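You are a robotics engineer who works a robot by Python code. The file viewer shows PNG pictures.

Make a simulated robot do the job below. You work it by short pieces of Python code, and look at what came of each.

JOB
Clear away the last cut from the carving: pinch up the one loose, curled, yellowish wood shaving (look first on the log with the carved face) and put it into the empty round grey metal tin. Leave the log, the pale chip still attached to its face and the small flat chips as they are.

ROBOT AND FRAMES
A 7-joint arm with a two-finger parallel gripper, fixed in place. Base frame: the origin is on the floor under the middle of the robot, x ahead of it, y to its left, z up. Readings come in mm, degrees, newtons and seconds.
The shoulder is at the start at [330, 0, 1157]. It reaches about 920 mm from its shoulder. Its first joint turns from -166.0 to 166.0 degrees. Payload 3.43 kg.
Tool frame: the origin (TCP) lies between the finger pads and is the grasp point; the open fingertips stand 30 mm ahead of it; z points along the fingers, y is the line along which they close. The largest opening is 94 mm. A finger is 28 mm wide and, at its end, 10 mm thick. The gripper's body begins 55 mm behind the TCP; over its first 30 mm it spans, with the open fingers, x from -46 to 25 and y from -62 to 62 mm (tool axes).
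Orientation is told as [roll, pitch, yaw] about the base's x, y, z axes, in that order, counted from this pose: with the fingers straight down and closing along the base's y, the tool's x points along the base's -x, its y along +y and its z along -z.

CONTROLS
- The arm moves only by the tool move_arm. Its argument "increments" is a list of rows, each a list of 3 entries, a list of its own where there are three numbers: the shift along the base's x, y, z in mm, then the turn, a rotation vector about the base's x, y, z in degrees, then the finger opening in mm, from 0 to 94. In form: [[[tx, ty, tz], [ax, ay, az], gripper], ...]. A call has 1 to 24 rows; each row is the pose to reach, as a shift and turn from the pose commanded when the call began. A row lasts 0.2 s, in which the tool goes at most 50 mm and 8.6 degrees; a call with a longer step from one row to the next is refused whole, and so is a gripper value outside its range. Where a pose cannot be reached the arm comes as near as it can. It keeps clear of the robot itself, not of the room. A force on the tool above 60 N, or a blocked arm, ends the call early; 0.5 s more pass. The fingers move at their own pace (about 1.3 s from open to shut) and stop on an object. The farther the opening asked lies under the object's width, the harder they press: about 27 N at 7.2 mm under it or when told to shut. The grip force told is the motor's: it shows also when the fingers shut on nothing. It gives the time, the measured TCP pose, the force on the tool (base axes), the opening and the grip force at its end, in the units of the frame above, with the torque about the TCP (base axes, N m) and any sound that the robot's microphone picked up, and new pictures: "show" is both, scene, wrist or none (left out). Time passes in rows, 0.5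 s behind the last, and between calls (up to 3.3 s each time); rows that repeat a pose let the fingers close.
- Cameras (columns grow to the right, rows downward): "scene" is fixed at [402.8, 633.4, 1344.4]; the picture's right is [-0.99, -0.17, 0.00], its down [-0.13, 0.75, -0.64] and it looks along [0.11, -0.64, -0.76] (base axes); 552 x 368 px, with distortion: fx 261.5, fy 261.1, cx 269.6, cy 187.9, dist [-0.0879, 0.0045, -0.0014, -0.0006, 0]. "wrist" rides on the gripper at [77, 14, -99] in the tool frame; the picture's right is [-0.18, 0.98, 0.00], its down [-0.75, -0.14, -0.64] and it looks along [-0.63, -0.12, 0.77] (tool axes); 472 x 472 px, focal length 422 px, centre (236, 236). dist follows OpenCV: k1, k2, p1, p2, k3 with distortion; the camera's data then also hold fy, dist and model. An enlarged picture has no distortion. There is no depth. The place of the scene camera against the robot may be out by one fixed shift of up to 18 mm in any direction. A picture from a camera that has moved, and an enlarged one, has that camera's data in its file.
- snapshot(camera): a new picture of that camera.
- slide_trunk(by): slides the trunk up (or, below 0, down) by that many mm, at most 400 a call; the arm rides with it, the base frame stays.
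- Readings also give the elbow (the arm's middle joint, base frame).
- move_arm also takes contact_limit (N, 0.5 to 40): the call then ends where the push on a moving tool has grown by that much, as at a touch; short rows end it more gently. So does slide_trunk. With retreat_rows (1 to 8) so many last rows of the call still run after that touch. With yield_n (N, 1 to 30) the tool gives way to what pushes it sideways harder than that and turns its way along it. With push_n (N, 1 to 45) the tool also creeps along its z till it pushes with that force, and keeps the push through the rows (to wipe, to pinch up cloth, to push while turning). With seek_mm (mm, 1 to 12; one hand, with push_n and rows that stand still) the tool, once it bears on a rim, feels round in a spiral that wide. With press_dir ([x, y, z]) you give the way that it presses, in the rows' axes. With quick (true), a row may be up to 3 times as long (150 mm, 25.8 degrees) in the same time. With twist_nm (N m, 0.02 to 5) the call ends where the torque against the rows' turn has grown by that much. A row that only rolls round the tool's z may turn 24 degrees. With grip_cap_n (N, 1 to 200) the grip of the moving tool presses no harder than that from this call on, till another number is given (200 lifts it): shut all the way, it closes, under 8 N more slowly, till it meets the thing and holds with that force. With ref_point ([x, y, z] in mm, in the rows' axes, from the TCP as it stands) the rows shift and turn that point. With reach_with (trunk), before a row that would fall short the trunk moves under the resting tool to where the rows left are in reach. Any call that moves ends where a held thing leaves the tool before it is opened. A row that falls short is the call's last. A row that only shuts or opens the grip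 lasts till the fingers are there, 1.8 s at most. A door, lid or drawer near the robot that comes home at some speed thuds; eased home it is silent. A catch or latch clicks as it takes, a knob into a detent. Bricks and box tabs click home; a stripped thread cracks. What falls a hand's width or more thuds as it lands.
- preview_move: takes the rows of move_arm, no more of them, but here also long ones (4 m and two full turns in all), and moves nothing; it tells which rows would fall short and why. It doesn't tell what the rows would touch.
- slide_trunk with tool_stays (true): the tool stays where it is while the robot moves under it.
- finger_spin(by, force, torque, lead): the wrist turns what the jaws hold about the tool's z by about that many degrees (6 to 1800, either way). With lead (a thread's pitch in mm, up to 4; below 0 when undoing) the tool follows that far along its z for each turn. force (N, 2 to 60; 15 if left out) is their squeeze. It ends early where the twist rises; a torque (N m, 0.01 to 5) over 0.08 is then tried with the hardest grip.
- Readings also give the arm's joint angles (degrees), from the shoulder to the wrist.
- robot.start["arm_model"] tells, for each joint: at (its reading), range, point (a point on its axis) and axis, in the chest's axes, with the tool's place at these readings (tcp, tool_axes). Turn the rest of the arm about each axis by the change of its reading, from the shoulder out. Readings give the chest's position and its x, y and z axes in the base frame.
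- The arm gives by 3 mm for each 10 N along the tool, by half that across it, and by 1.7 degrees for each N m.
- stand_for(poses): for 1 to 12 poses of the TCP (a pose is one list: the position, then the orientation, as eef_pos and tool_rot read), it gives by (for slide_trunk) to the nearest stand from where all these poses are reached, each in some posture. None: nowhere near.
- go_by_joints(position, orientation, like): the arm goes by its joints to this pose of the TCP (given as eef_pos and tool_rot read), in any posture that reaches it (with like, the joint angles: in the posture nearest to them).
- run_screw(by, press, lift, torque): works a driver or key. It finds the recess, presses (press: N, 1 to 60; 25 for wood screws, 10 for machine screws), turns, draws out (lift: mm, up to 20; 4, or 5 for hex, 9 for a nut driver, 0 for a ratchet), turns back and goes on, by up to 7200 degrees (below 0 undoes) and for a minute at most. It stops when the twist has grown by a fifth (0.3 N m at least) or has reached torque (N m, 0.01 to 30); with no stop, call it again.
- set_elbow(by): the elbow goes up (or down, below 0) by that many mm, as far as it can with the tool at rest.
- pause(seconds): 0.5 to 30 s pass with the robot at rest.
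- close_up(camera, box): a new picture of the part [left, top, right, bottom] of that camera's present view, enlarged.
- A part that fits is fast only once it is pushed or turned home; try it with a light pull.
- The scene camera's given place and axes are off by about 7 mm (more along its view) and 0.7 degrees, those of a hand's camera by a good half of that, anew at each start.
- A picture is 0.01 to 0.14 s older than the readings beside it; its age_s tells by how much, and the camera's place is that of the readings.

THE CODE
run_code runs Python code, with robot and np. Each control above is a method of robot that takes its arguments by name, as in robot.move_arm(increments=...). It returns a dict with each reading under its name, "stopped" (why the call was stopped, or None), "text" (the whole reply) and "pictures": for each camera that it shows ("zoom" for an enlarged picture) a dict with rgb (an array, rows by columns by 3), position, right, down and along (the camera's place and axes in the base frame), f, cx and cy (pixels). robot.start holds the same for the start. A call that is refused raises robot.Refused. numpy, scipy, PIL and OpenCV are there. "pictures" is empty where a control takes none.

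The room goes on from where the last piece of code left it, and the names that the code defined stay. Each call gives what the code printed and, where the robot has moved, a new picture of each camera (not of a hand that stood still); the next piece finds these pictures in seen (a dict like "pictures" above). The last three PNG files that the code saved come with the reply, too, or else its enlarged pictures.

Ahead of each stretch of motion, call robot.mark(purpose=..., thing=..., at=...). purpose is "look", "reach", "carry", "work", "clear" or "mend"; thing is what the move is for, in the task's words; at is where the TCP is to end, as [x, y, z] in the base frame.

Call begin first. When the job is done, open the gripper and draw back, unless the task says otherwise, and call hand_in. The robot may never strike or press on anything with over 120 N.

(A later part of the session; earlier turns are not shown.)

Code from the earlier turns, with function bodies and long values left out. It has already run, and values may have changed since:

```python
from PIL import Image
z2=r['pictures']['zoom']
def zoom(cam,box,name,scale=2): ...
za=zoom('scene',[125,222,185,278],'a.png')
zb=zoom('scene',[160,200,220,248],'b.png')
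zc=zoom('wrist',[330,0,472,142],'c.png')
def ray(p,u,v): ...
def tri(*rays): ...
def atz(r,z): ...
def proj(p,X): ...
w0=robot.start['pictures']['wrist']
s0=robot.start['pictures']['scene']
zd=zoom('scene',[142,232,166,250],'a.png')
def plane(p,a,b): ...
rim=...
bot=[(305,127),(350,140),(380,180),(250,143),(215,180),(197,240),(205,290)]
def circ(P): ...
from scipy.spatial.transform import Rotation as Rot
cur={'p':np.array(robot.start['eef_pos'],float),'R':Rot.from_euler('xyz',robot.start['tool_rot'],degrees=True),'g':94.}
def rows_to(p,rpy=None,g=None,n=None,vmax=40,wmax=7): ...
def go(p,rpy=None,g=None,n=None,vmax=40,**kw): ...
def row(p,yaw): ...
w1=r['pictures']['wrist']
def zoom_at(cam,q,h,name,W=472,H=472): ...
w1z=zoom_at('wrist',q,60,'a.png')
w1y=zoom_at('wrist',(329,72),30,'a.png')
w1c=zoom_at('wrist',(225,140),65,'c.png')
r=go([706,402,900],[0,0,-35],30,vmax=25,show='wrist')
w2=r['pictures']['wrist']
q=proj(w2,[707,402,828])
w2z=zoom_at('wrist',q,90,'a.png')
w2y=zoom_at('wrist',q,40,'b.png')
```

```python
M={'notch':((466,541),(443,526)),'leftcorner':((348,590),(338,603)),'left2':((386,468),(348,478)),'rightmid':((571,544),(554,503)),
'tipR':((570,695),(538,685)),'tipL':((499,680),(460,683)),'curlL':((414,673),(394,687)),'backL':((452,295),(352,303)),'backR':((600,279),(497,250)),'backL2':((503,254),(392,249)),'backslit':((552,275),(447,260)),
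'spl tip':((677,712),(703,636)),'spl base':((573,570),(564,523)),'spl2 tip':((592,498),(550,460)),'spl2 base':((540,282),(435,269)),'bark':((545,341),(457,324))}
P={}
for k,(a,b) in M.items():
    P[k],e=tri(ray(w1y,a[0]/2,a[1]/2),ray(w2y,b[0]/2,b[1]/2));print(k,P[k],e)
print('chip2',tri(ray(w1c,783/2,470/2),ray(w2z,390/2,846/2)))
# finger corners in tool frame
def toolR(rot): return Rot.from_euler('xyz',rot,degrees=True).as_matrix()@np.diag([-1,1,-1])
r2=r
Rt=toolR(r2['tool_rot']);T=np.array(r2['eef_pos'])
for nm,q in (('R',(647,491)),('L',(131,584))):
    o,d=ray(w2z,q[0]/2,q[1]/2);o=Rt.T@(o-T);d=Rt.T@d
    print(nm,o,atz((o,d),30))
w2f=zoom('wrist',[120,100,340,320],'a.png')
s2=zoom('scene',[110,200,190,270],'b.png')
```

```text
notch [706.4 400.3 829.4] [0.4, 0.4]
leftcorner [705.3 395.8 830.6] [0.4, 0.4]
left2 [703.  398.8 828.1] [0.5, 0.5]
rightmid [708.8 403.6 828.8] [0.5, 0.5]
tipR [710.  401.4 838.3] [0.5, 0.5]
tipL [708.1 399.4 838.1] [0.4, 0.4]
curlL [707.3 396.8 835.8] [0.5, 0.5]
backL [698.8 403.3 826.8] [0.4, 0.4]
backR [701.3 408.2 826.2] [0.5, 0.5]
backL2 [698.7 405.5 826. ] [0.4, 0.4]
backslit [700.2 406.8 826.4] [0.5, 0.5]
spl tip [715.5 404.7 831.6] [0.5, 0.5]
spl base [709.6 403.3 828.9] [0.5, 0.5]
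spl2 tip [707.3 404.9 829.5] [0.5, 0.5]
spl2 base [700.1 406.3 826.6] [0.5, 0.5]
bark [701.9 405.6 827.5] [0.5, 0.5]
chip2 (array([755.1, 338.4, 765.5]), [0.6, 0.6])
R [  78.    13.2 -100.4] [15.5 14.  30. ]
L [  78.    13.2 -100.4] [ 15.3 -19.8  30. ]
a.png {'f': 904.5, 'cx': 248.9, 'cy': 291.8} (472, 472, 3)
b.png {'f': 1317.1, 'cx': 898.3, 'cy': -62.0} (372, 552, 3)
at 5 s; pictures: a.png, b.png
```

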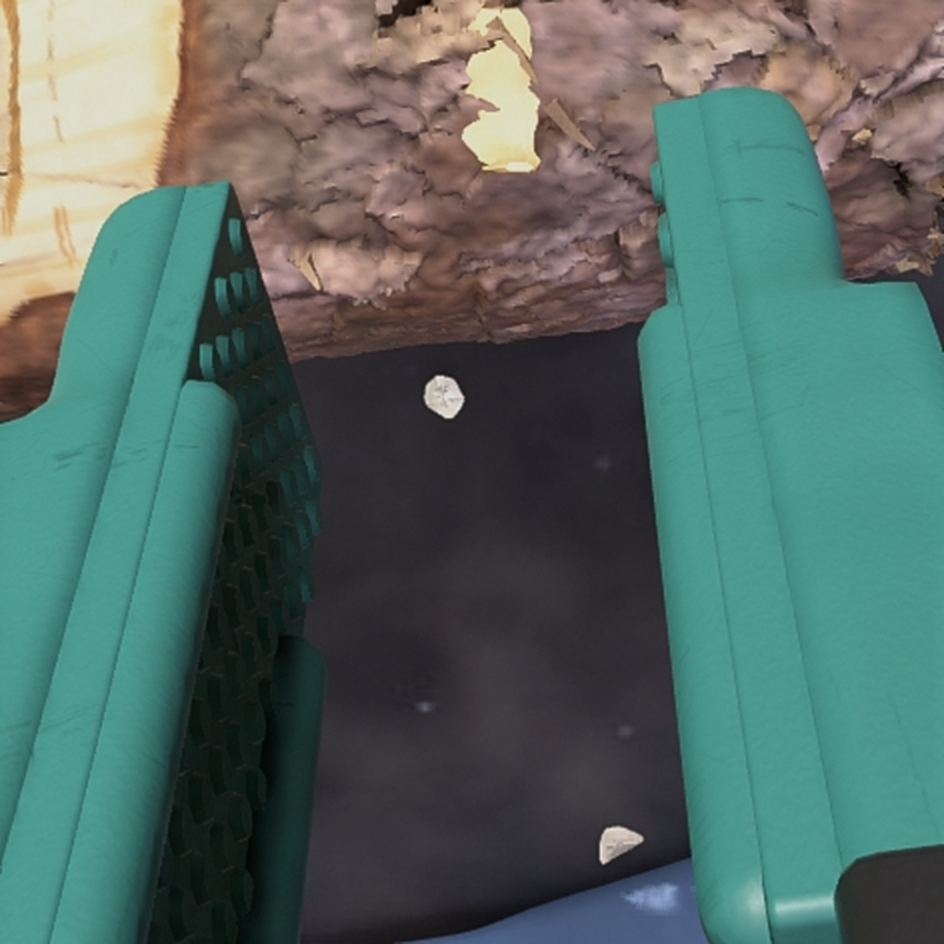

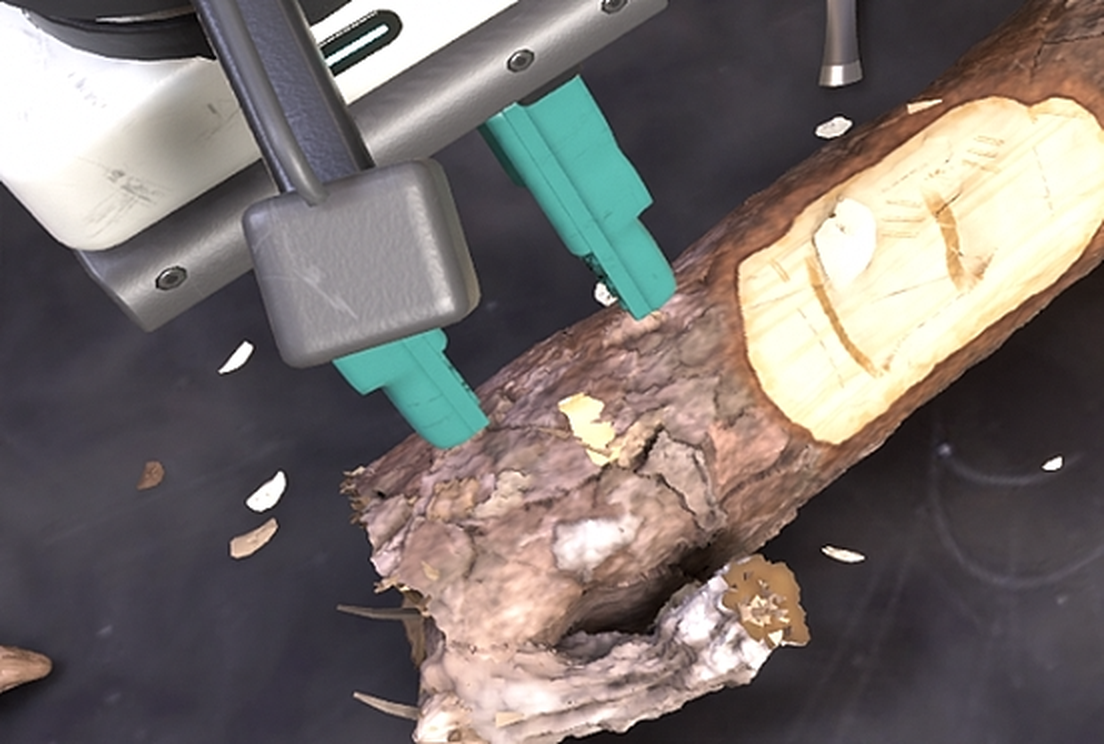

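```python
from scipy.ndimage import uniform_filter, map_coordinates, gaussian_filter
yaw=np.radians(-44); ef=np.array([np.cos(yaw),np.sin(yaw),0]); ey=np.array([-np.sin(yaw),np.cos(yaw),0])
C=np.array([705.5,402,0])
for k,v in P.items(): print(k,round((v-C)@ef,1),round((v-C)@ey,1),round(v[2],1))
a=np.arange(-24,24.01,.2);A,B=np.meshgrid(a,a,indexing='ij')
def samp(p,X,off=(0,0)):
    v=X-p['position'];zz=v@p['along']
    u=p['cx']+p['f']*(v@p['right'])/zz+off[0];w=p['cy']+p['f']*(v@p['down'])/zz+off[1]
    g=p['rgb'].astype(float).mean(2)
    return map_coordinates(g,[w,u],order=1,mode='nearest')
# residual offsets
o1=np.mean([np.array(M[k][0])/2-proj(w1y,P[k]) for k in M],0)*w1z['f']/w1y['f']
o2=np.mean([np.array(M[k][1])/2-proj(w2y,P[k]) for k in M],0)*w2z['f']/w2y['f']
zs=np.arange(808,842,.25);S=[]
for zz in zs:
    X=C+A[...,None]*ef+B[...,None]*ey+np.array([0,0,zz])
    i1=samp(w1z,X,o1);i2=samp(w2z,X,o2)
    i1=i1-gaussian_filter(i1,6);i2=i2-gaussian_filter(i2,6)
    f=lambda x:gaussian_filter(x,7)
    S.append(f(i1*i2)/np.sqrt(f(i1*i1)*f(i2*i2)+1e-6))
S=np.array(S);H=zs[S.argmax(0)]
np.set_printoptions(linewidth=200)
print('cols y',a[::15]);
for i in range(0,len(a),15): print(round(a[i]),H[i,::15]-800)
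# fingers at three openings, in the camera's frame
w0f=robot.start['pictures']['wrist']
def camray(p,u,v): return np.array([(u-p['cx'])/p['f'],(v-p['cy'])/p['f'],1])
for p,rr in ((w0,robot.start),(w2,r2)):
    Rt=toolR(rr['tool_rot']);print(Rt.T@(p['position']-np.array(rr['eef_pos'])),[np.round(Rt.T@p[k],4).tolist() for k in('right','down','along')])
Image.fromarray(w0['rgb'][140:260,20:140]).resize((960,960),Image.BICUBIC).save('a.png')
Image.fromarray(w0['rgb'][80:200,340:460]).resize((960,960),Image.BICUBIC).save('b.png')
```

```text
notch 1.8 -0.6 829.4
leftcorner 4.2 -4.5 830.6
left2 0.4 -4.1 828.1
rightmid 1.2 3.5 828.8
tipR 3.6 2.7 838.3
tipL 3.7 -0.1 838.1
curlL 4.9 -2.5 835.8
backL -5.7 -3.7 826.8
backR -7.3 1.6 826.2
backL2 -7.3 -2.2 826.0
backslit -7.1 -0.2 826.4
spl tip 5.3 8.9 831.6
spl base 2.0 3.9 828.9
spl2 tip -0.8 3.3 829.5
spl2 base -6.9 -0.7 826.6
bark -5.1 0.1 827.5
cols y [-24. -21. -18. -15. -12.  -9.  -6.  -3.  -0.   3.   6.   9.  12.  15.  18.  21.  24.]
-24 [37.8 35.8 17.5 34.8  8.   8.   8.8 16.5 16.  20.  19.5 18.5 16.5 16.5 15.5 14.8 15. ]
-21 [38.  36.8 18.  14.  14.  15.  14.5 15.8 19.  20.5 20.5 19.8 19.8 19.  19.5 18.5 18.8]
-18 [25.2  8.  11.8 17.2 18.  18.8 17.5 18.  20.2 21.2 22.5 23.2 22.8 21.8 21.2 20.5 21.5]
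-15 [22.8  8.   8.  20.8 21.2 21.8 21.2 19.2 20.8 21.5 22.2 23.  23.  23.  22.8 22.8 22.2]
-12 [18.2 19.5 20.2 22.5 23.2 24.5 23.8 22.8 22.  21.8 22.5 23.  23.  23.5 23.2 23.8 24. ]
-9 [19.5 20.5 21.  22.5 26.5 26.2 25.2 25.  25.8 24.2 24.  24.5 25.2 25.5 26.2 26.2 27. ]
-6 [23.  23.  23.5 24.8 26.2 26.2 25.8 26.  26.8 26.8 24.8 25.5 25.8 27.  27.8 29.  30.5]
-3 [23.5 24.2 25.2 26.  26.5 26.8 26.8 27.  27.2 27.2 27.  27.  29.  29.5 30.  30.5 30. ]
0 [26.2 26.2 26.  26.2 26.5 26.8 27.2 28.  28.8 28.5 28.8 28.8 29.  29.8 30.  30.2 28.5]
3 [26.5 26.8 26.5 26.5 26.8 27.  27.8 29.2 29.2 30.  29.8 29.8 29.8 29.5 29.5 28.8 10.2]
6 [26.8 27.  27.2 27.  27.5 28.  31.  33.5 36.5 36.2 30.2 30.5 29.8 30.  11.5 26.  12.8]
9 [28.  27.8 27.8 28.5 29.  29.2 29.8 32.5 35.2 13.  30.2 30.  29.8 29.8  9.2 36.2 34.8]
12 [27.8 27.8 28.  29.5 29.5 29.2 29.5 30.  30.8 30.2 29.5 29.2 29.5 29.2 18.  22.2 23. ]
15 [27.8 28.  28.2 29.  29.5 29.2 29.  29.2 29.5 28.8 28.8 28.5 28.8 29.2 30.2  9.5 20. ]
18 [29.5 26.5 29.  29.2 29.2 29.5 28.5 28.2 28.8 28.2 28.2 28.2 28.8 29.2 19.  36.5  9.2]
21 [29.8 30.5 29.5 29.2 29.5 29.2 28.  27.8 28.  27.8 27.8 27.8 27.5 28.  10.5 30.8 25.8]
24 [27.8 29.2 29.  29.  29.2 28.8 28.  27.8 27.8 27.2 27.2 26.8 26.5 26.2 10.  10.2 19.5]
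[ 78.   12.4 -98.8] [[-0.183, 0.9832, 0.0009], [-0.7533, -0.1396, -0.6427], [-0.6318, -0.1183, 0.7662]]
[  78.    13.2 -100.4] [[-0.1832, 0.9831, -0.001], [-0.7532, -0.141, -0.6425], [-0.6317, -0.117, 0.7663]]
at 5 s; pictures: a.png, b.png
```

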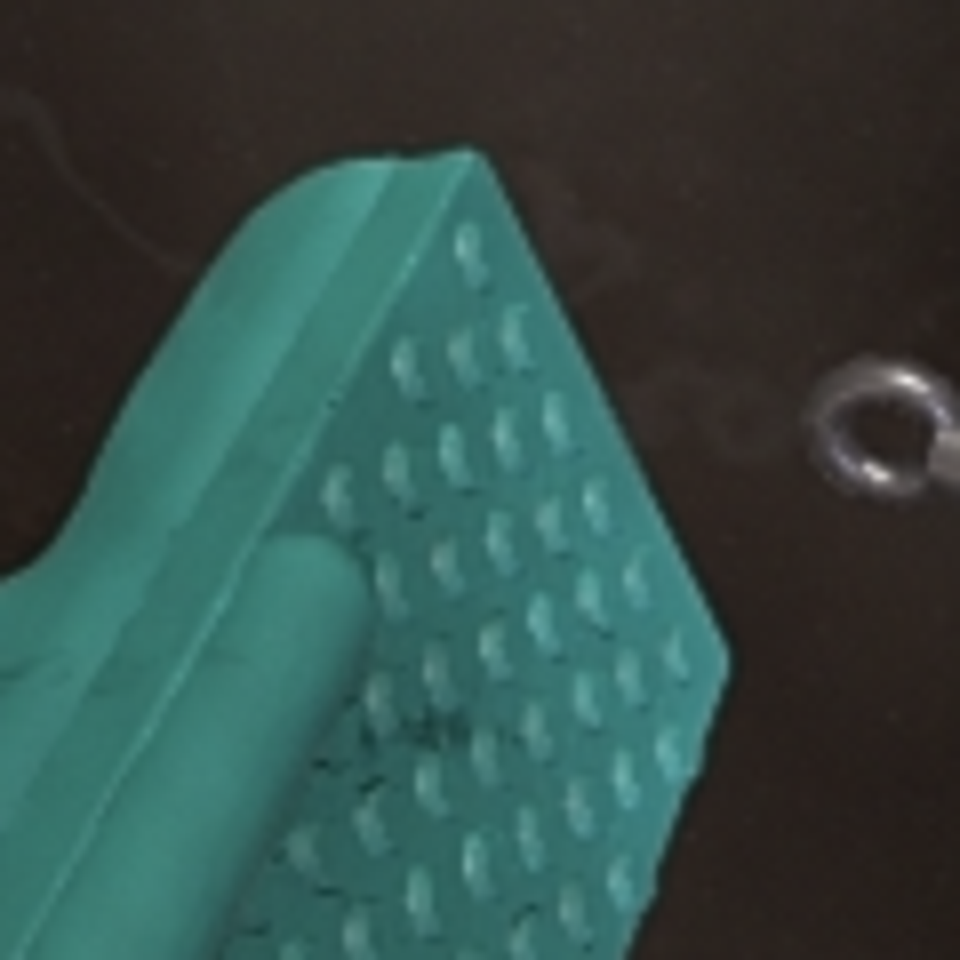

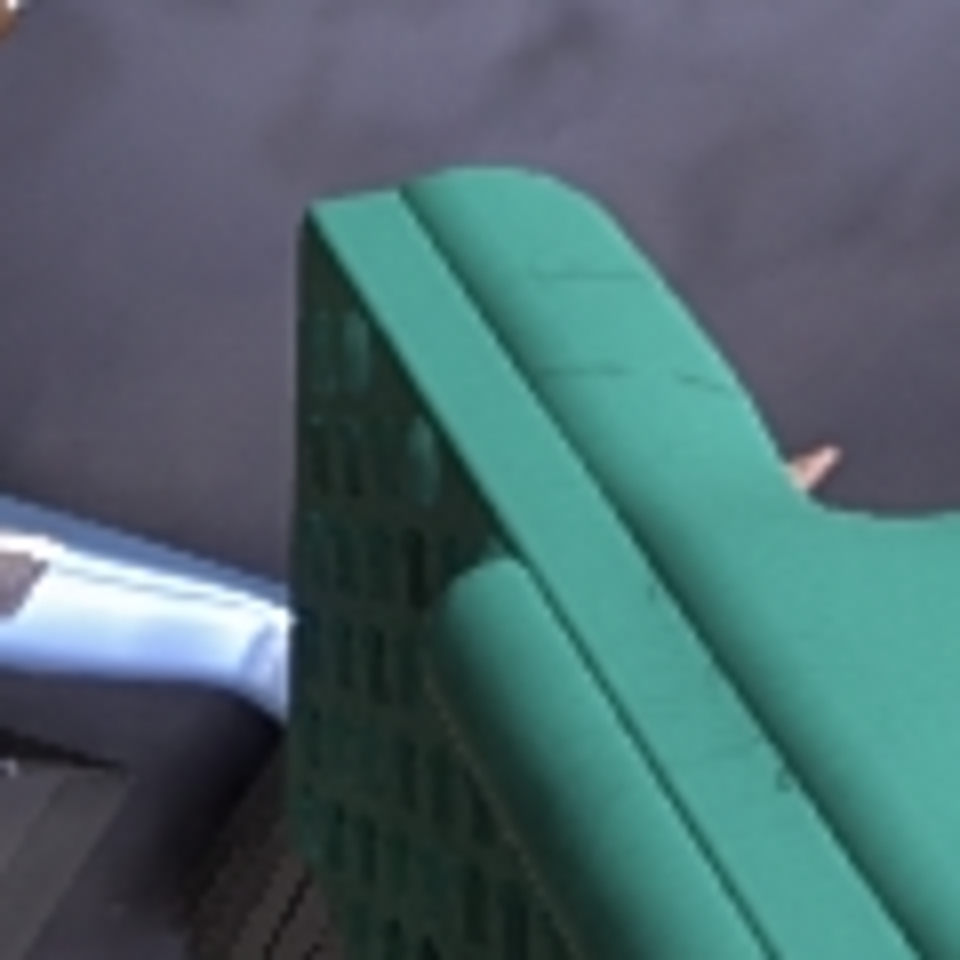

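```python
def toolcam(p):
    q=dict(p);q['position']=np.array([77.6,13.5,-99.4]);q['right']=np.array([-.1831,.9831,0]);q['down']=np.array([-.7532,-.1403,-.6426]);q['along']=np.array([-.6317,-.1177,.7662]);return q
L0=ray(toolcam(w0),20+478/8,140+148/8);R0=ray(toolcam(w0),340+305/8,80+205/8)
L2=ray(toolcam(w2z),131/2,584/2);R2=ray(toolcam(w2z),647/2,491/2)
print('L',tri((L0[0]+[0,32,0],L0[1]),L2),'R',tri((R0[0]-[0,32,0],R0[1]),R2))
for zz in (29,30,31,32): print(zz,atz(L0,zz),atz(R0,zz),atz(L2,zz),atz(R2,zz),'far',atz(ray(toolcam(w0),20+732/8,140+660/8),zz),atz(ray(toolcam(w2f),316/2,445/2),zz))
```

```text
L (array([ 18.8, -17.6,  22.9]), [0.0, 0.0]) R (array([19.2, 14. , 22.7]), [0.1, 0.1])
29 [ 15.8 -52.7  29. ] [16.3 47.7 29. ] [ 15.8 -19.1  29. ] [16.1 14.1 29. ] far [-12.7 -52.4  29. ] [ -9.9 -18.9  29. ]
30 [ 15.4 -53.3  30. ] [15.8 48.  30. ] [ 15.3 -19.4  30. ] [15.6 14.1 30. ] far [-13.4 -52.9  30. ] [-10.6 -19.2  30. ]
31 [ 14.9 -53.8  31. ] [15.4 48.2 31. ] [ 14.8 -19.7  31. ] [15.1 14.1 31. ] far [-14.1 -53.4  31. ] [-11.2 -19.4  31. ]
32 [ 14.4 -54.3  32. ] [14.9 48.5 32. ] [ 14.4 -19.9  32. ] [14.6 14.1 32. ] far [-14.8 -53.9  32. ] [-11.9 -19.7  32. ]
at 5 s; pictures: none, as the robot has not moved
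```

```python
from scipy.optimize import least_squares
# views: name -> (picture list share the pose)
tc=toolcam(w0); Rc_t=np.c_[tc['right'],tc['down'],tc['along']]; U,_,Vt=np.linalg.svd(Rc_t);Rc_t=U@Vt; pc_t=tc['position']
def toolpose(p):
    Rc=np.c_[p['right'],p['down'],p['along']];U,_,Vt=np.linalg.svd(Rc);Rc=U@Vt
    Rt=Rc@Rc_t.T;return Rt,p['position']-Rt@pc_t
TP=[toolpose(w) for w in (w0,w1,w2)]
print([t[1] for t in TP])
obs=[] # (point,view,pic,u,v)
for k,(a_,b_) in M.items():
    obs+= [(k,1,w1y,a_[0]/2,a_[1]/2),(k,2,w2y,b_[0]/2,b_[1]/2)]
obs+=[('notch','s',zd,260,182.5),('tipR','s',zd,219,160),('spl tip','s',zd,194,191),
('chip2',0,zc,422,207),('chip2',1,w1c,391.5,235),('chip2',2,w2z,195,423),('chip2','s',zd,279,24),
('chip',0,zc,244,126.5),('chip',1,w1c,92,228.5),('chip','s',zb,164.5,96),
('chip3',0,zc,281,98),('chip3',1,w1c,114,184),
('chA',0,zc,195,132),('chA',1,w1c,31.5,256.5),('chA','s',zb,186,60),
('chB',0,zc,207.5,163.5),('chB',1,w1c,72,283.5),('chB','s',zb,153,64)]
names=sorted({o[0] for o in obs})
X0=np.array([tri(*[ray(o[2],o[3],o[4]) for o in obs if o[0]==n])[0] for n in names])
fobs=[(0,w0,20+478/8,140+148/8,1,-1,94.1),(0,w0,340+305/8,80+205/8,1,1,94.1),(0,w0,20+732/8,140+660/8,-1,-1,94.1),(2,w2z,65.5,292,1,-1,30.1),(2,w2z,323.5,245.5,1,1,30.1),
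('s',s2,637/2,319/2,1,-1,30.1),('s',s2,489/2,424/2,1,1,30.1)]
Rs0=np.c_[s0['right'],s0['down'],s0['along']]
def unpack(x):
    cams={};tools=[]
    for i in range(len(TP)):
        e=x[14+6*i:20+6*i]
        Rt=Rot.from_rotvec(e[3:],degrees=True).as_matrix()@TP[i][0];T=TP[i][1]+e[:3];tools.append((Rt,T))
        cams[i]=(Rt@Rc_t@Rot.from_rotvec(x[3:6],degrees=True).as_matrix(),T+Rt@(pc_t+Rc_t@x[:3]))
    cams['s']=(Rs0@Rot.from_rotvec(x[9:12],degrees=True).as_matrix(),s0['position']+Rs0@x[6:9])
    return cams,tools,x[14+6*len(TP):].reshape(-1,3)
def res(x):
    cams,tools,X=unpack(x);out=[]
    def e(v,p,u,w,Xw,sig):
        Rc,c=cams[v];q=Rc.T@(Xw-c);out.extend([(q[0]/q[2]-(u-p['cx'])/p['f'])/sig,(q[1]/q[2]-(w-p['cy'])/p['f'])/sig])
    for n,v,p,u,w in obs: e(v,p,u,w,X[names.index(n)],1.2/p['f'])
    for v,p,u,w,sx,sy,g in fobs:
        Rt,T=tools[2 if v=='s' else v];e(v,p,u,w,T+Rt@np.array([sx*(13.7+x[12]),sy*(g/2+.7+x[13]),29.8]),1.2/p['f'])
    out.extend(x[:3]/[3,3,6]);out.extend(x[3:6]/.4);out.extend(x[6:9]/[9,9,14]);out.extend(x[9:12]/.7);out.extend(x[12:14]/.5)
    for i in range(len(TP)): out.extend(x[14+6*i:20+6*i]/[.4,.4,.4,.07,.07,.07])
    return np.array(out)
sol=least_squares(res,np.r_[np.zeros(14+18),X0.ravel()])
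np.set_printoptions(precision=2)
print(sol.cost,len(sol.fun),sol.x[:14],sol.x[14:32])
cams,tools,X=unpack(sol.x)
cov=np.linalg.inv(sol.jac.T@sol.jac);sd=np.sqrt(np.diag(cov))[32:].reshape(-1,3)
for n,x_,s_ in zip(names,X,sd): print(n,x_,s_, (x_-P[n]) if n in P else '')
```

```text
[array([ 643.7,  119.1, 1124.8]), array([672.3, 359.3, 979.4]), array([705.5, 402.4, 901.5])]
10.112894587555113 146 [ 2.53 -1.95  7.93 -0.53 -0.02  0.33 -9.55 -0.72 16.81 -0.41  0.21  0.25 -0.02  0.11] [ 0.05  0.1   0.09  0.03 -0.02 -0.01 -0.15 -0.43  0.01 -0.04 -0.   -0.    0.07  0.34 -0.09  0.01  0.01  0.01]
backL [704.48 402.29 821.8 ] [0.6  0.59 1.36] [ 5.68 -1.04 -5.04]
backL2 [704.39 404.47 820.95] [0.6  0.59 1.38] [ 5.69 -1.05 -5.02]
backR [706.98 407.16 821.21] [0.61 0.58 1.4 ] [ 5.67 -1.08 -4.99]
backslit [705.89 405.7  821.38] [0.6  0.59 1.39] [ 5.67 -1.06 -5.  ]
bark [707.52 404.56 822.45] [0.61 0.59 1.37] [ 5.66 -1.07 -5.04]
chA [724.13 264.9  760.97] [0.87 1.23 1.55] 
chB [734.17 269.   761.71] [0.87 1.22 1.58] 
chip [725.94 280.09 759.68] [0.85 1.2  1.61] 
chip2 [761.06 337.05 760.86] [0.8  1.08 1.79] 
chip3 [719.59 290.49 759.82] [0.84 1.17 1.69] 
curlL [712.9  395.73 830.58] [0.61 0.59 1.28] [ 5.59 -1.04 -5.24]
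left2 [708.59 397.75 823.  ] [0.6  0.6  1.33] [ 5.64 -1.03 -5.09]
leftcorner [710.97 394.79 825.45] [0.6  0.6  1.31] [ 5.62 -1.03 -5.16]
notch [712.02 399.23 824.22] [0.61 0.59 1.31] [ 5.64 -1.08 -5.19]
rightmid [714.42 402.54 823.72] [0.62 0.59 1.37] [ 5.63 -1.1  -5.08]
spl base [715.28 402.25 823.77] [0.63 0.59 1.37] [ 5.63 -1.1  -5.1 ]
spl tip [721.12 403.53 826.39] [0.64 0.59 1.35] [ 5.62 -1.14 -5.19]
spl2 base [705.78 405.22 821.63] [0.6  0.59 1.38] [ 5.67 -1.06 -5.01]
spl2 tip [712.9  403.84 824.42] [0.62 0.59 1.37] [ 5.63 -1.09 -5.08]
tipL [713.71 398.31 832.81] [0.61 0.58 1.28] [ 5.58 -1.06 -5.27]
tipR [715.53 400.3  833.08] [0.61 0.57 1.28] [ 5.56 -1.07 -5.22]
at 5 s; pictures: none, as the robot has not moved
```

```python
robot.mark(purpose='reach',thing='the loose curled wood shaving',at=[711.5,400,856])
r=go([711.5,399.8,866],[0,0,-44],20,vmax=12,show='wrist')
r3=r;w3=r['pictures']['wrist']
q=proj(w3,P['notch']);print(q)
w3z=zoom_at('wrist',q,70,'a.png')
w3y=zoom_at('wrist',q,40,'b.png')
s3=zoom('scene',[130,220,180,260],'c.png')
```

```text
time_s: 6.5
eef_pos: [711.8, 398.3, 865.6]
tool_rot: [0.0, 0.0, -44.1]
wrist_force: [-0.1, -0.4, -0.2]
moment: [0.0, 0.0, 0.01]
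opening: 20.1
finger_force: 0.2
joint angles: [-5.8, 86.7, -99.6, 76.1, -90.9, 79.9, -53.6]
elbow: [695.0, 74.1, 1129.2]
joints allow a turn about the tool's z of: [220.0, -110.0]
trunk travel left (down, up): [-352.0, 258.0]
chest position: [330.2, -1.1, 1157.0]
chest axes: [[1.0, 0.0, -0.0002], [0.0, 1.0, -0.0001], [0.0002, 0.0001, 1.0]]
[225.49 151.1 ]
a.png {'f': 1421.4, 'cx': 273.1, 'cy': 522.6} (472, 472, 3)
b.png {'f': 2487.4, 'cx': 300.9, 'cy': 737.5} (472, 472, 3)
c.png {'f': 2303.3, 'cx': 1311.1, 'cy': -287.1} (372, 552, 3)
at 6 s; pictures: scene, wrist, a.png, b.png, c.png
```

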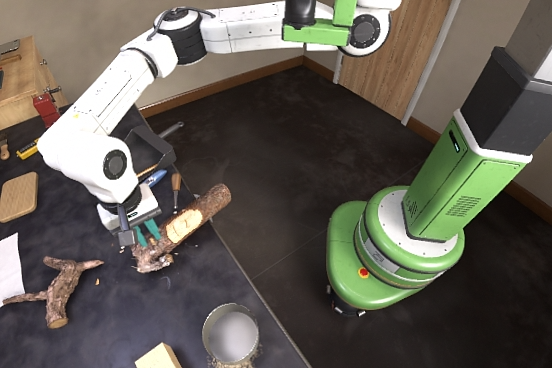

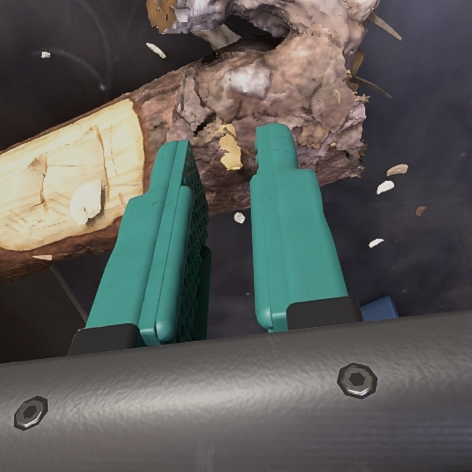

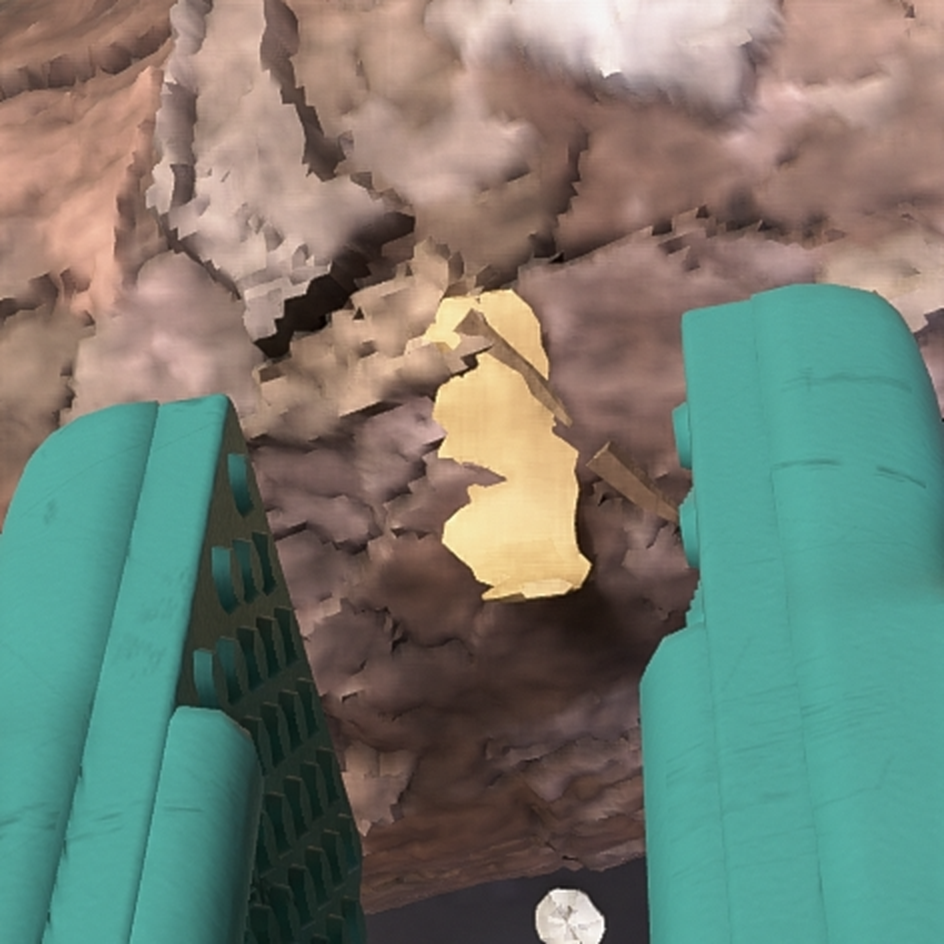

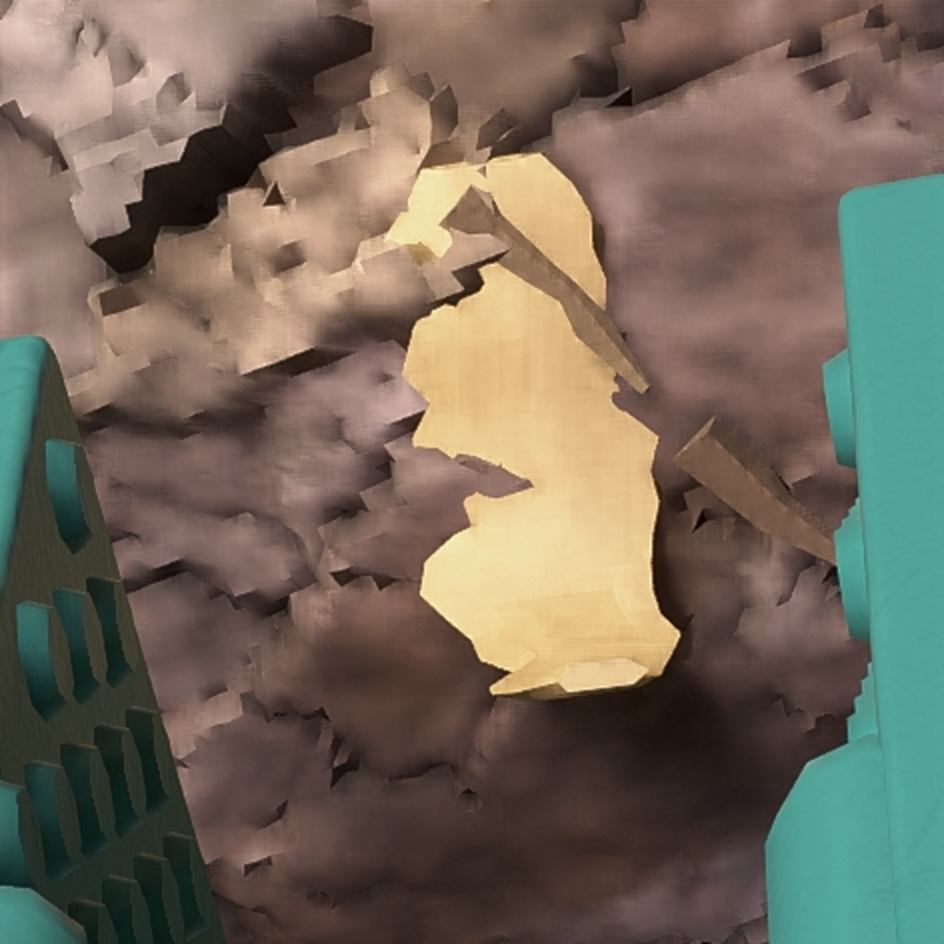

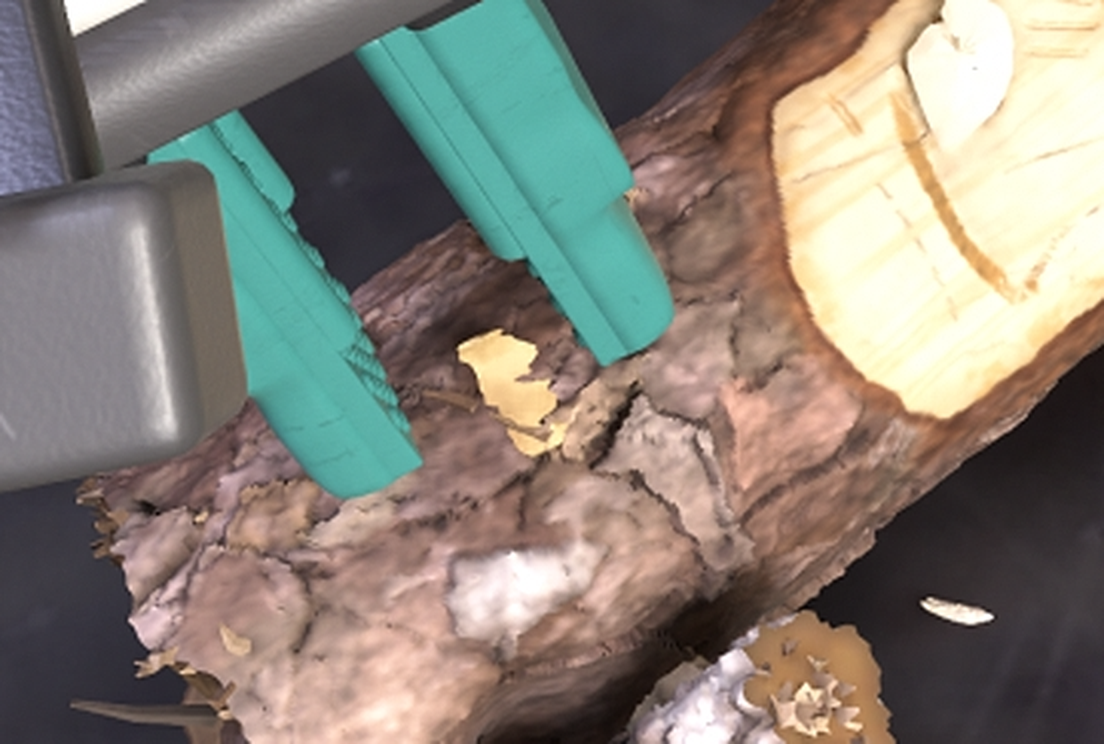

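```python
TP.append(toolpose(w3))
for k,q in {'notch':(532,486),'leftcorner':(420,592),'left2':(412,442),'rightmid':(659,437),'tipR':(650,667),'tipL':(558,680),'curlL':(488,690),'backL':(385,238),'backR':(541,154),'backL2':(423,170),'spl base':(675,459),'spl2 tip':(645,390),'spl2 base':(472,185),'bark':(511,248)}.items():
    obs.append((k,3,w3y,q[0]/2,q[1]/2))
obs.append(('chip2',3,w3z,570/2,921/2))
fobs+=[(3,w3y,46/2,336/2,1,-1,20.1),(3,w3y,839/2,193/2,1,1,20.1)]
sol=least_squares(res,np.r_[sol.x[:32],np.zeros(6),X.ravel()])
print(sol.cost,len(sol.fun),sol.x[:14],sol.x[14:38])
cams,tools,X=unpack(sol.x)
Rt,T=tools[3];print(T)
for n,x_ in zip(names,X): print(n,x_,Rt.T@(x_-T))
```

```text
14.314546762193588 186 [  2.86  -2.06   8.02  -0.57  -0.12   0.33 -10.02   0.15  15.53  -0.3    0.28   0.23   0.     0.07] [-0.01  0.08  0.06  0.03 -0.   -0.   -0.06 -0.53  0.01 -0.05 -0.01 -0.01  0.29  0.32 -0.18  0.01 -0.   -0.01 -0.24  0.13  0.12  0.    0.01  0.02]
[712.63 399.43 866.3 ]
backL [705.06 401.98 820.76] [ 7.12 -3.47 45.55]
backL2 [704.95 404.17 820.  ] [ 8.73 -1.98 46.31]
backR [707.43 406.88 820.58] [ 8.85  1.69 45.73]
backslit [706.41 405.42 820.53] [ 8.55 -0.07 45.78]
bark [708.08 404.26 821.58] [ 6.55  0.27 44.73]
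chA [724.33 264.34 760.71] [-102.82  -88.64  105.38]
chB [734.39 268.44 761.43] [-107.17  -78.69  104.65]
chip [726.17 279.53 759.36] [-93.54 -76.48 106.74]
chip2 [761.43 336.52 760.31] [-79.03 -11.06 105.86]
chip3 [719.84 289.95 759.47] [-81.74 -73.43 106.66]
curlL [713.42 395.43 829.8 ] [-3.42 -2.33 36.49]
left2 [709.11 397.44 822.17] [ 1.06 -3.9  44.13]
leftcorner [711.46 394.48 824.68] [-2.69 -4.38 41.61]
notch [712.54 398.92 823.48] [-0.36 -0.45 42.82]
rightmid [714.94 402.24 822.95] [ 0.23  3.61 43.35]
spl base [715.77 401.95 823.03] [-0.57  3.98 43.27]
spl tip [721.68 403.23 825.57] [-3.9   9.02 40.72]
spl2 base [706.27 404.95 820.81] [ 8.33 -0.51 45.5 ]
spl2 tip [713.48 403.54 823.55] [ 2.19  3.52 42.76]
tipL [714.21 398.02 832.01] [-2.18  0.08 34.28]
tipR [716.09 400.01 832.22] [-2.13  2.81 34.08]
at 6 s; pictures: none, as the robot has not moved
```

```python
robot.mark(purpose='reach',thing='the loose curled wood shaving',at=[711,399.8,854])
r=go([711.0,399.8,854.0],n=6,show='wrist',contact_limit=1.5)
w4=r['pictures']['wrist']
w4z=zoom_at('wrist',(228,160),60,'a.png')
s4=zoom('scene',[130,220,180,260],'b.png')
```

```text
time_s: 8.0
eef_pos: [711.8, 399.8, 855.3]
tool_rot: [0.1, 0.1, -44.1]
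wrist_force: [0.5, -0.4, 1.0]
moment: [-0.02, 0.02, -0.02]
opening: 20.1
finger_force: 0.0
joint angles: [-6.0, 85.8, -100.2, 75.6, -91.6, 79.0, -53.8]
elbow: [693.8, 76.0, 1123.8]
joints allow a turn about the tool's z of: [220.0, -110.0]
trunk travel left (down, up): [-352.0, 258.0]
chest position: [330.2, -1.2, 1157.0]
chest axes: [[1.0, 0.0, -0.0002], [0.0, 1.0, -0.0001], [0.0002, 0.0001, 1.0]]
a.png {'f': 1658.2, 'cx': 267.5, 'cy': 534.9} (472, 472, 3)
b.png {'f': 2303.3, 'cx': 1311.1, 'cy': -287.1} (372, 552, 3)
at 8 s; pictures: scene, wrist, a.png, b.png
```

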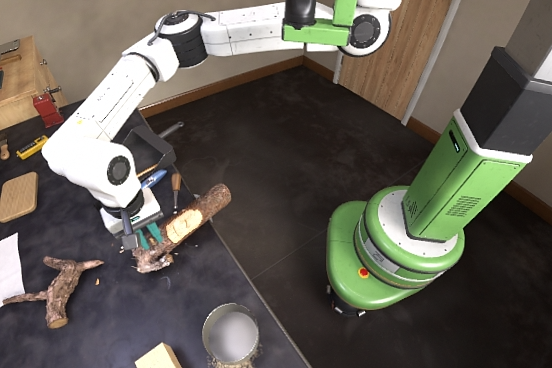

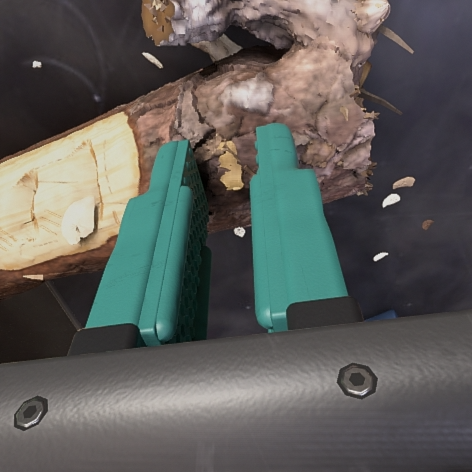

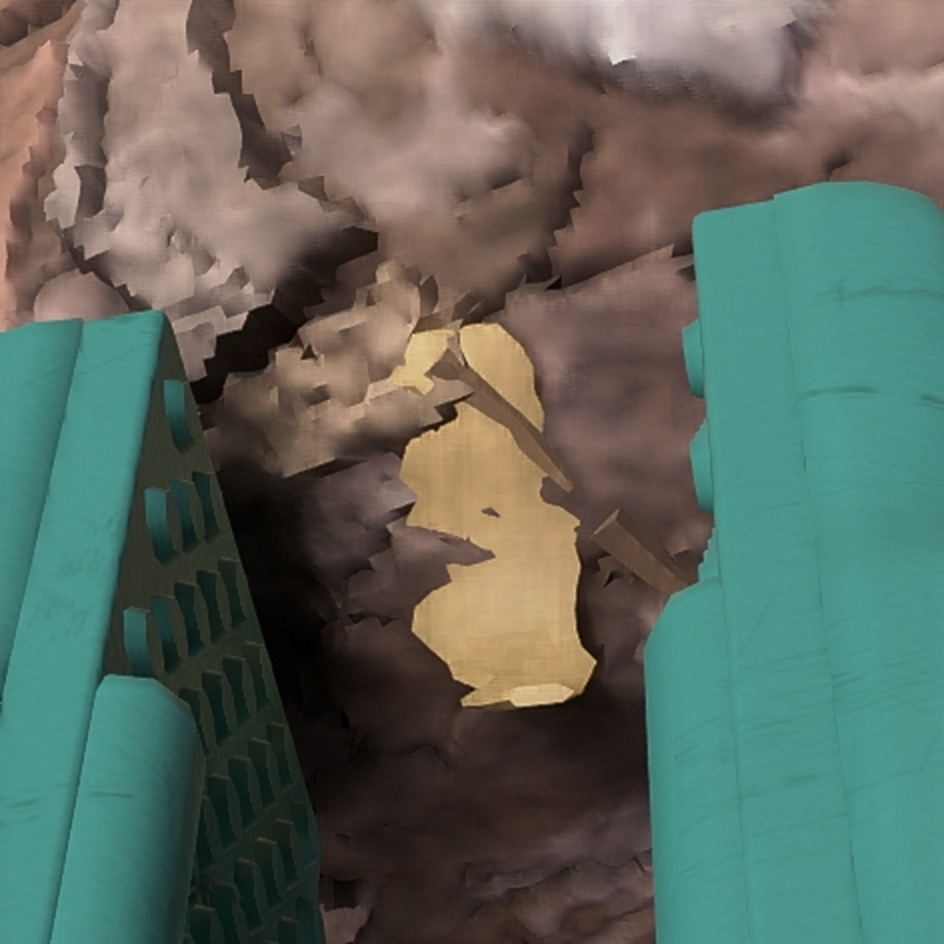

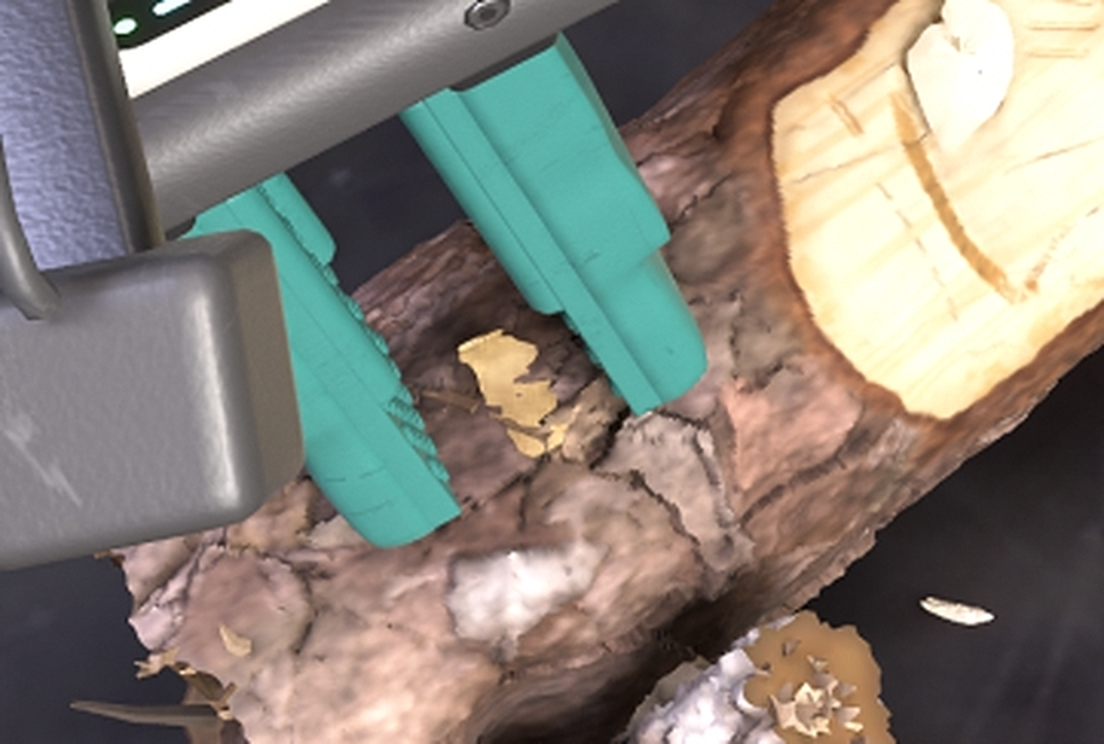

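```python
robot.mark(purpose='reach',thing='the loose curled wood shaving',at=[711,399.8,854.5])
r=robot.move_arm(increments=[[[0,0,.5],[0,0,0],0]]*8,grip_cap_n=5,show='wrist');print(r['text'])
cur['p']=cur['p']+[0,0,.5];cur['g']=0
w5z=zoom_at('wrist',(228,160),60,'a.png')
s5=zoom('scene',[130,220,180,260],'b.png')
```

```text
time_s: 10.8
eef_pos: [711.9, 398.0, 855.6]
tool_rot: [0.0, 0.1, -44.1]
wrist_force: [-0.2, -0.4, 0.7]
mean force: [0.21, -0.01, 0.46]
moment: [0.01, 0.03, 0.0]
opening: 5.9
finger_force: 6.3
joint angles: [-5.9, 85.8, -100.2, 75.7, -91.5, 79.0, -53.9]
elbow: [696.3, 74.2, 1127.7]
joints allow a turn about the tool's z of: [220.0, -110.0]
trunk travel left (down, up): [-352.0, 258.0]
chest position: [330.1, -1.2, 1157.0]
chest axes: [[1.0, 0.0, -0.0002], [0.0, 1.0, -0.0001], [0.0002, 0.0001, 1.0]]
a.png {'f': 1658.2, 'cx': 267.5, 'cy': 534.9} (472, 472, 3)
b.png {'f': 2303.3, 'cx': 1311.1, 'cy': -287.1} (372, 552, 3)
at 11 s; pictures: scene, wrist, a.png, b.png
```

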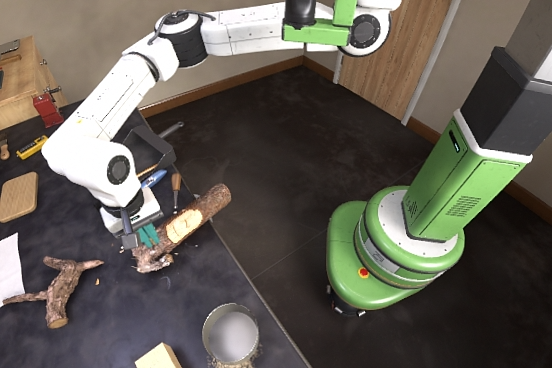

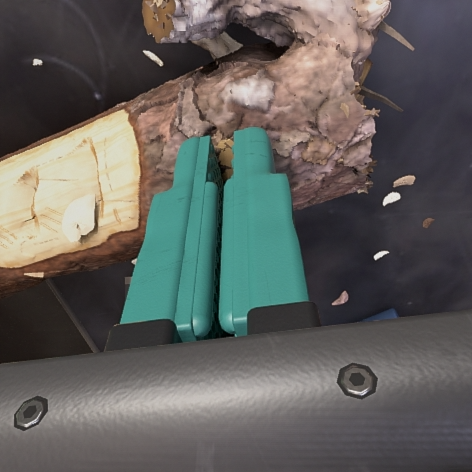

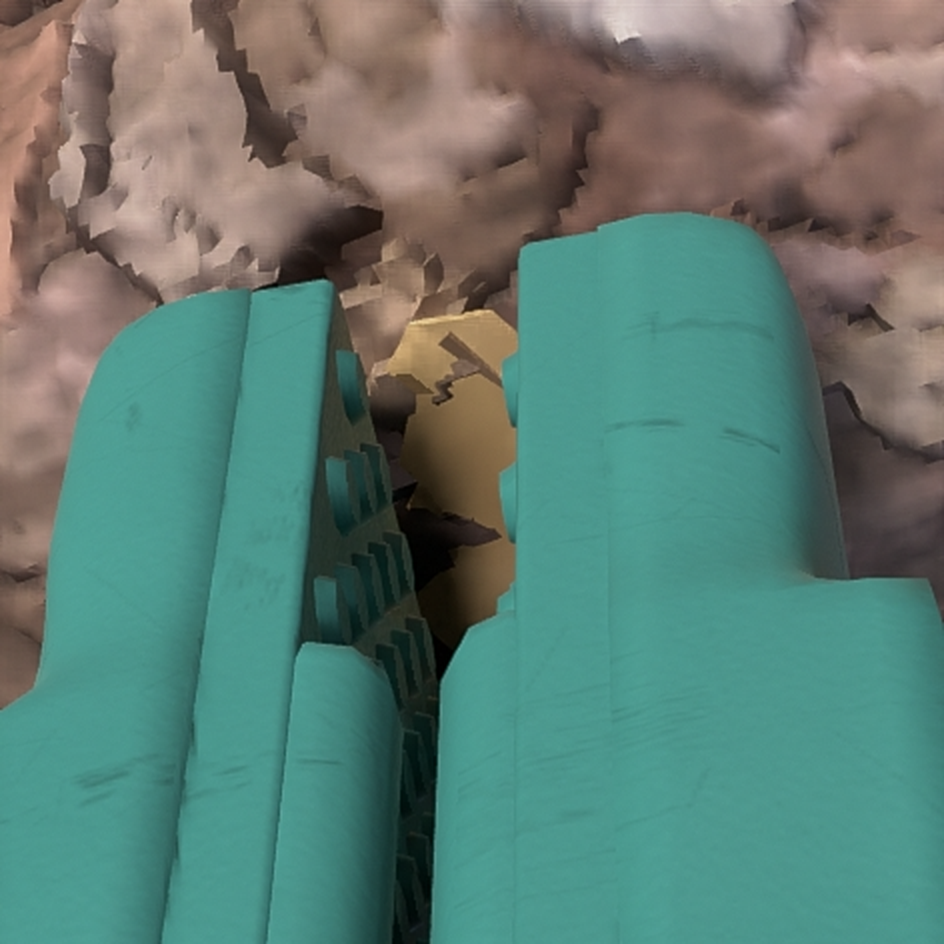

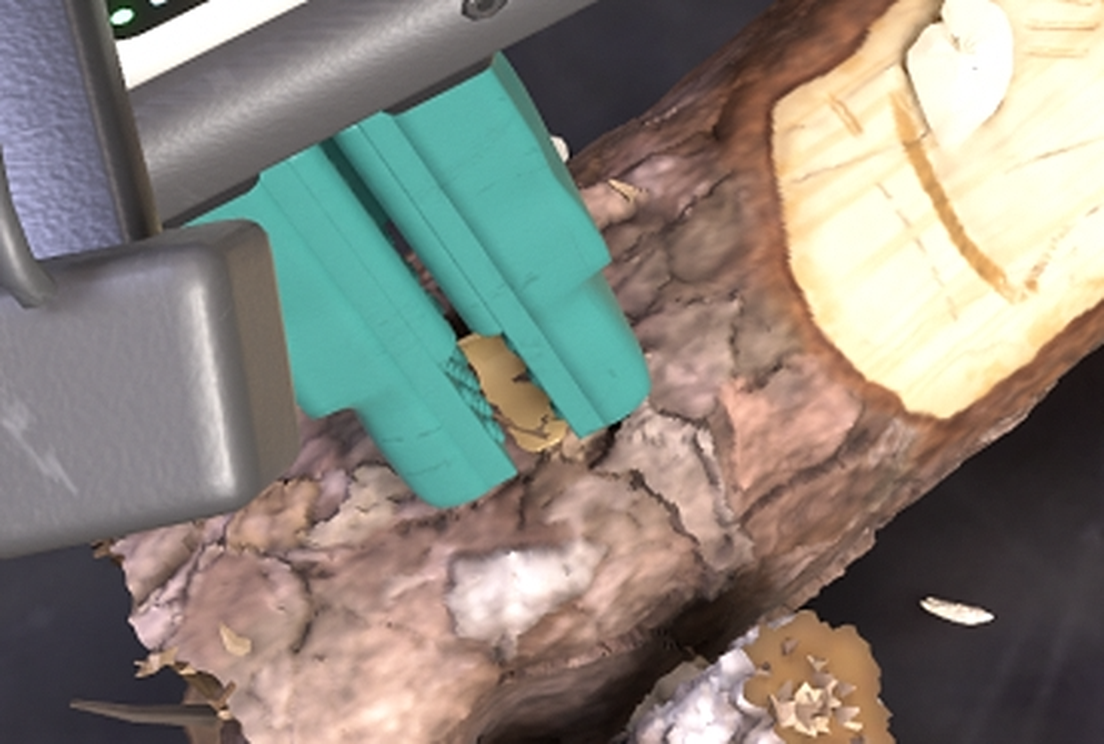

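```python
def fixs(p):
    q=dict(p);Rc,c=cams['s'];q['position']=c;q['right'],q['down'],q['along']=Rc.T;return q
def fixw(p):
    Rt,T=toolpose(p);x=sol.x;Rc=Rt@Rc_t@Rot.from_rotvec(x[3:6],degrees=True).as_matrix()
    q=dict(p);q['position']=T+Rt@(pc_t+Rc_t@x[:3]);q['right'],q['down'],q['along']=Rc.T;return q
print('bot',circ([atz(ray(fixs(z2),*q),762) for q in bot]))
for zz in (800,810,820,830): print(zz,circ([atz(ray(fixs(z2),*q),zz) for q in rim]))
print('stub',tri(ray(fixs(za),742/2,470/2),ray(fixw(w4),156,12)))
```

```text
bot (array([498.87, 545.34]), np.float64(48.557599790125224), np.float64(0.30126166671116233))
800 (array([501.06, 542.06]), np.float64(51.20691997091955), np.float64(0.3109302775045299))
810 (array([499.43, 543.63]), np.float64(50.24515849333272), np.float64(0.30509042688886356))
820 (array([497.8 , 545.19]), np.float64(49.283397015747184), np.float64(0.2992505762732028))
830 (array([496.17, 546.75]), np.float64(48.321635538166056), np.float64(0.2934107256575402))
stub (array([667.89, 424.67, 806.63]), [0.9, 0.9])
at 11 s; pictures: none, as the robot has not moved
```

```python
p0=cur['p'].copy();p3=np.array([498.5,545,885.])
p1=p0+[0,0,85];p2=np.array([560,503,935.])
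tt=np.linspace(0,1,400)[:,None]
Bz=(1-tt)**3*p0+3*(1-tt)**2*tt*p1+3*(1-tt)*tt**2*p2+tt**3*p3
sl=np.r_[0,np.cumsum(np.linalg.norm(np.diff(Bz,axis=0),axis=1))]
n=15;rows=[]
for i in range(1,n+1):
    t=i/n;s=(3*t*t-2*t**3)*sl[-1]
    rows.append([[float(np.interp(s,sl,Bz[:,k])-p0[k]) for k in range(3)],[0,0,0],0])
pv=robot.preview_move(increments=rows+[[(np.array([498.5,545,800])-p0).tolist(),[0,0,0],0]])['text'];print(pv)
if 'every row is in reach' in pv:
    robot.mark(purpose='carry',thing='the wood shaving, into the round grey metal tin',at=[498.5,545,801])
    r=robot.move_arm(increments=rows,show='wrist');print(r['text'])
    cur['p']=p3 if not r['stopped'] else np.array(r['eef_pos'])
    w6=r['pictures']['wrist']
    w6z=zoom_at('wrist',(228,160),60,'a.png')
    s6=zoom('scene',[110,170,250,290],'b.png')
```

```text
every row is in reach
time_s: 14.3
eef_pos: [499.3, 542.6, 887.0]
tool_rot: [0.0, 0.0, -44.1]
wrist_force: [-0.1, 0.0, -0.7]
moment: [0.01, -0.02, -0.01]
opening: 5.9
finger_force: 6.1
joint angles: [-34.1, 88.0, -98.2, 72.1, -89.4, 81.5, -29.6]
elbow: [614.1, 238.6, 1137.7]
joints allow a turn about the tool's z of: [200.0, -140.0]
trunk travel left (down, up): [-352.0, 258.0]
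chest position: [330.1, -1.1, 1157.0]
chest axes: [[1.0, 0.0, -0.0002], [0.0, 1.0, -0.0001], [0.0002, 0.0001, 1.0]]
a.png {'f': 1658.2, 'cx': 267.5, 'cy': 534.9} (472, 472, 3)
b.png {'f': 771.0, 'cx': 552.3, 'cy': 54.2} (372, 552, 3)
at 14 s; pictures: scene, wrist, a.png, b.png
```

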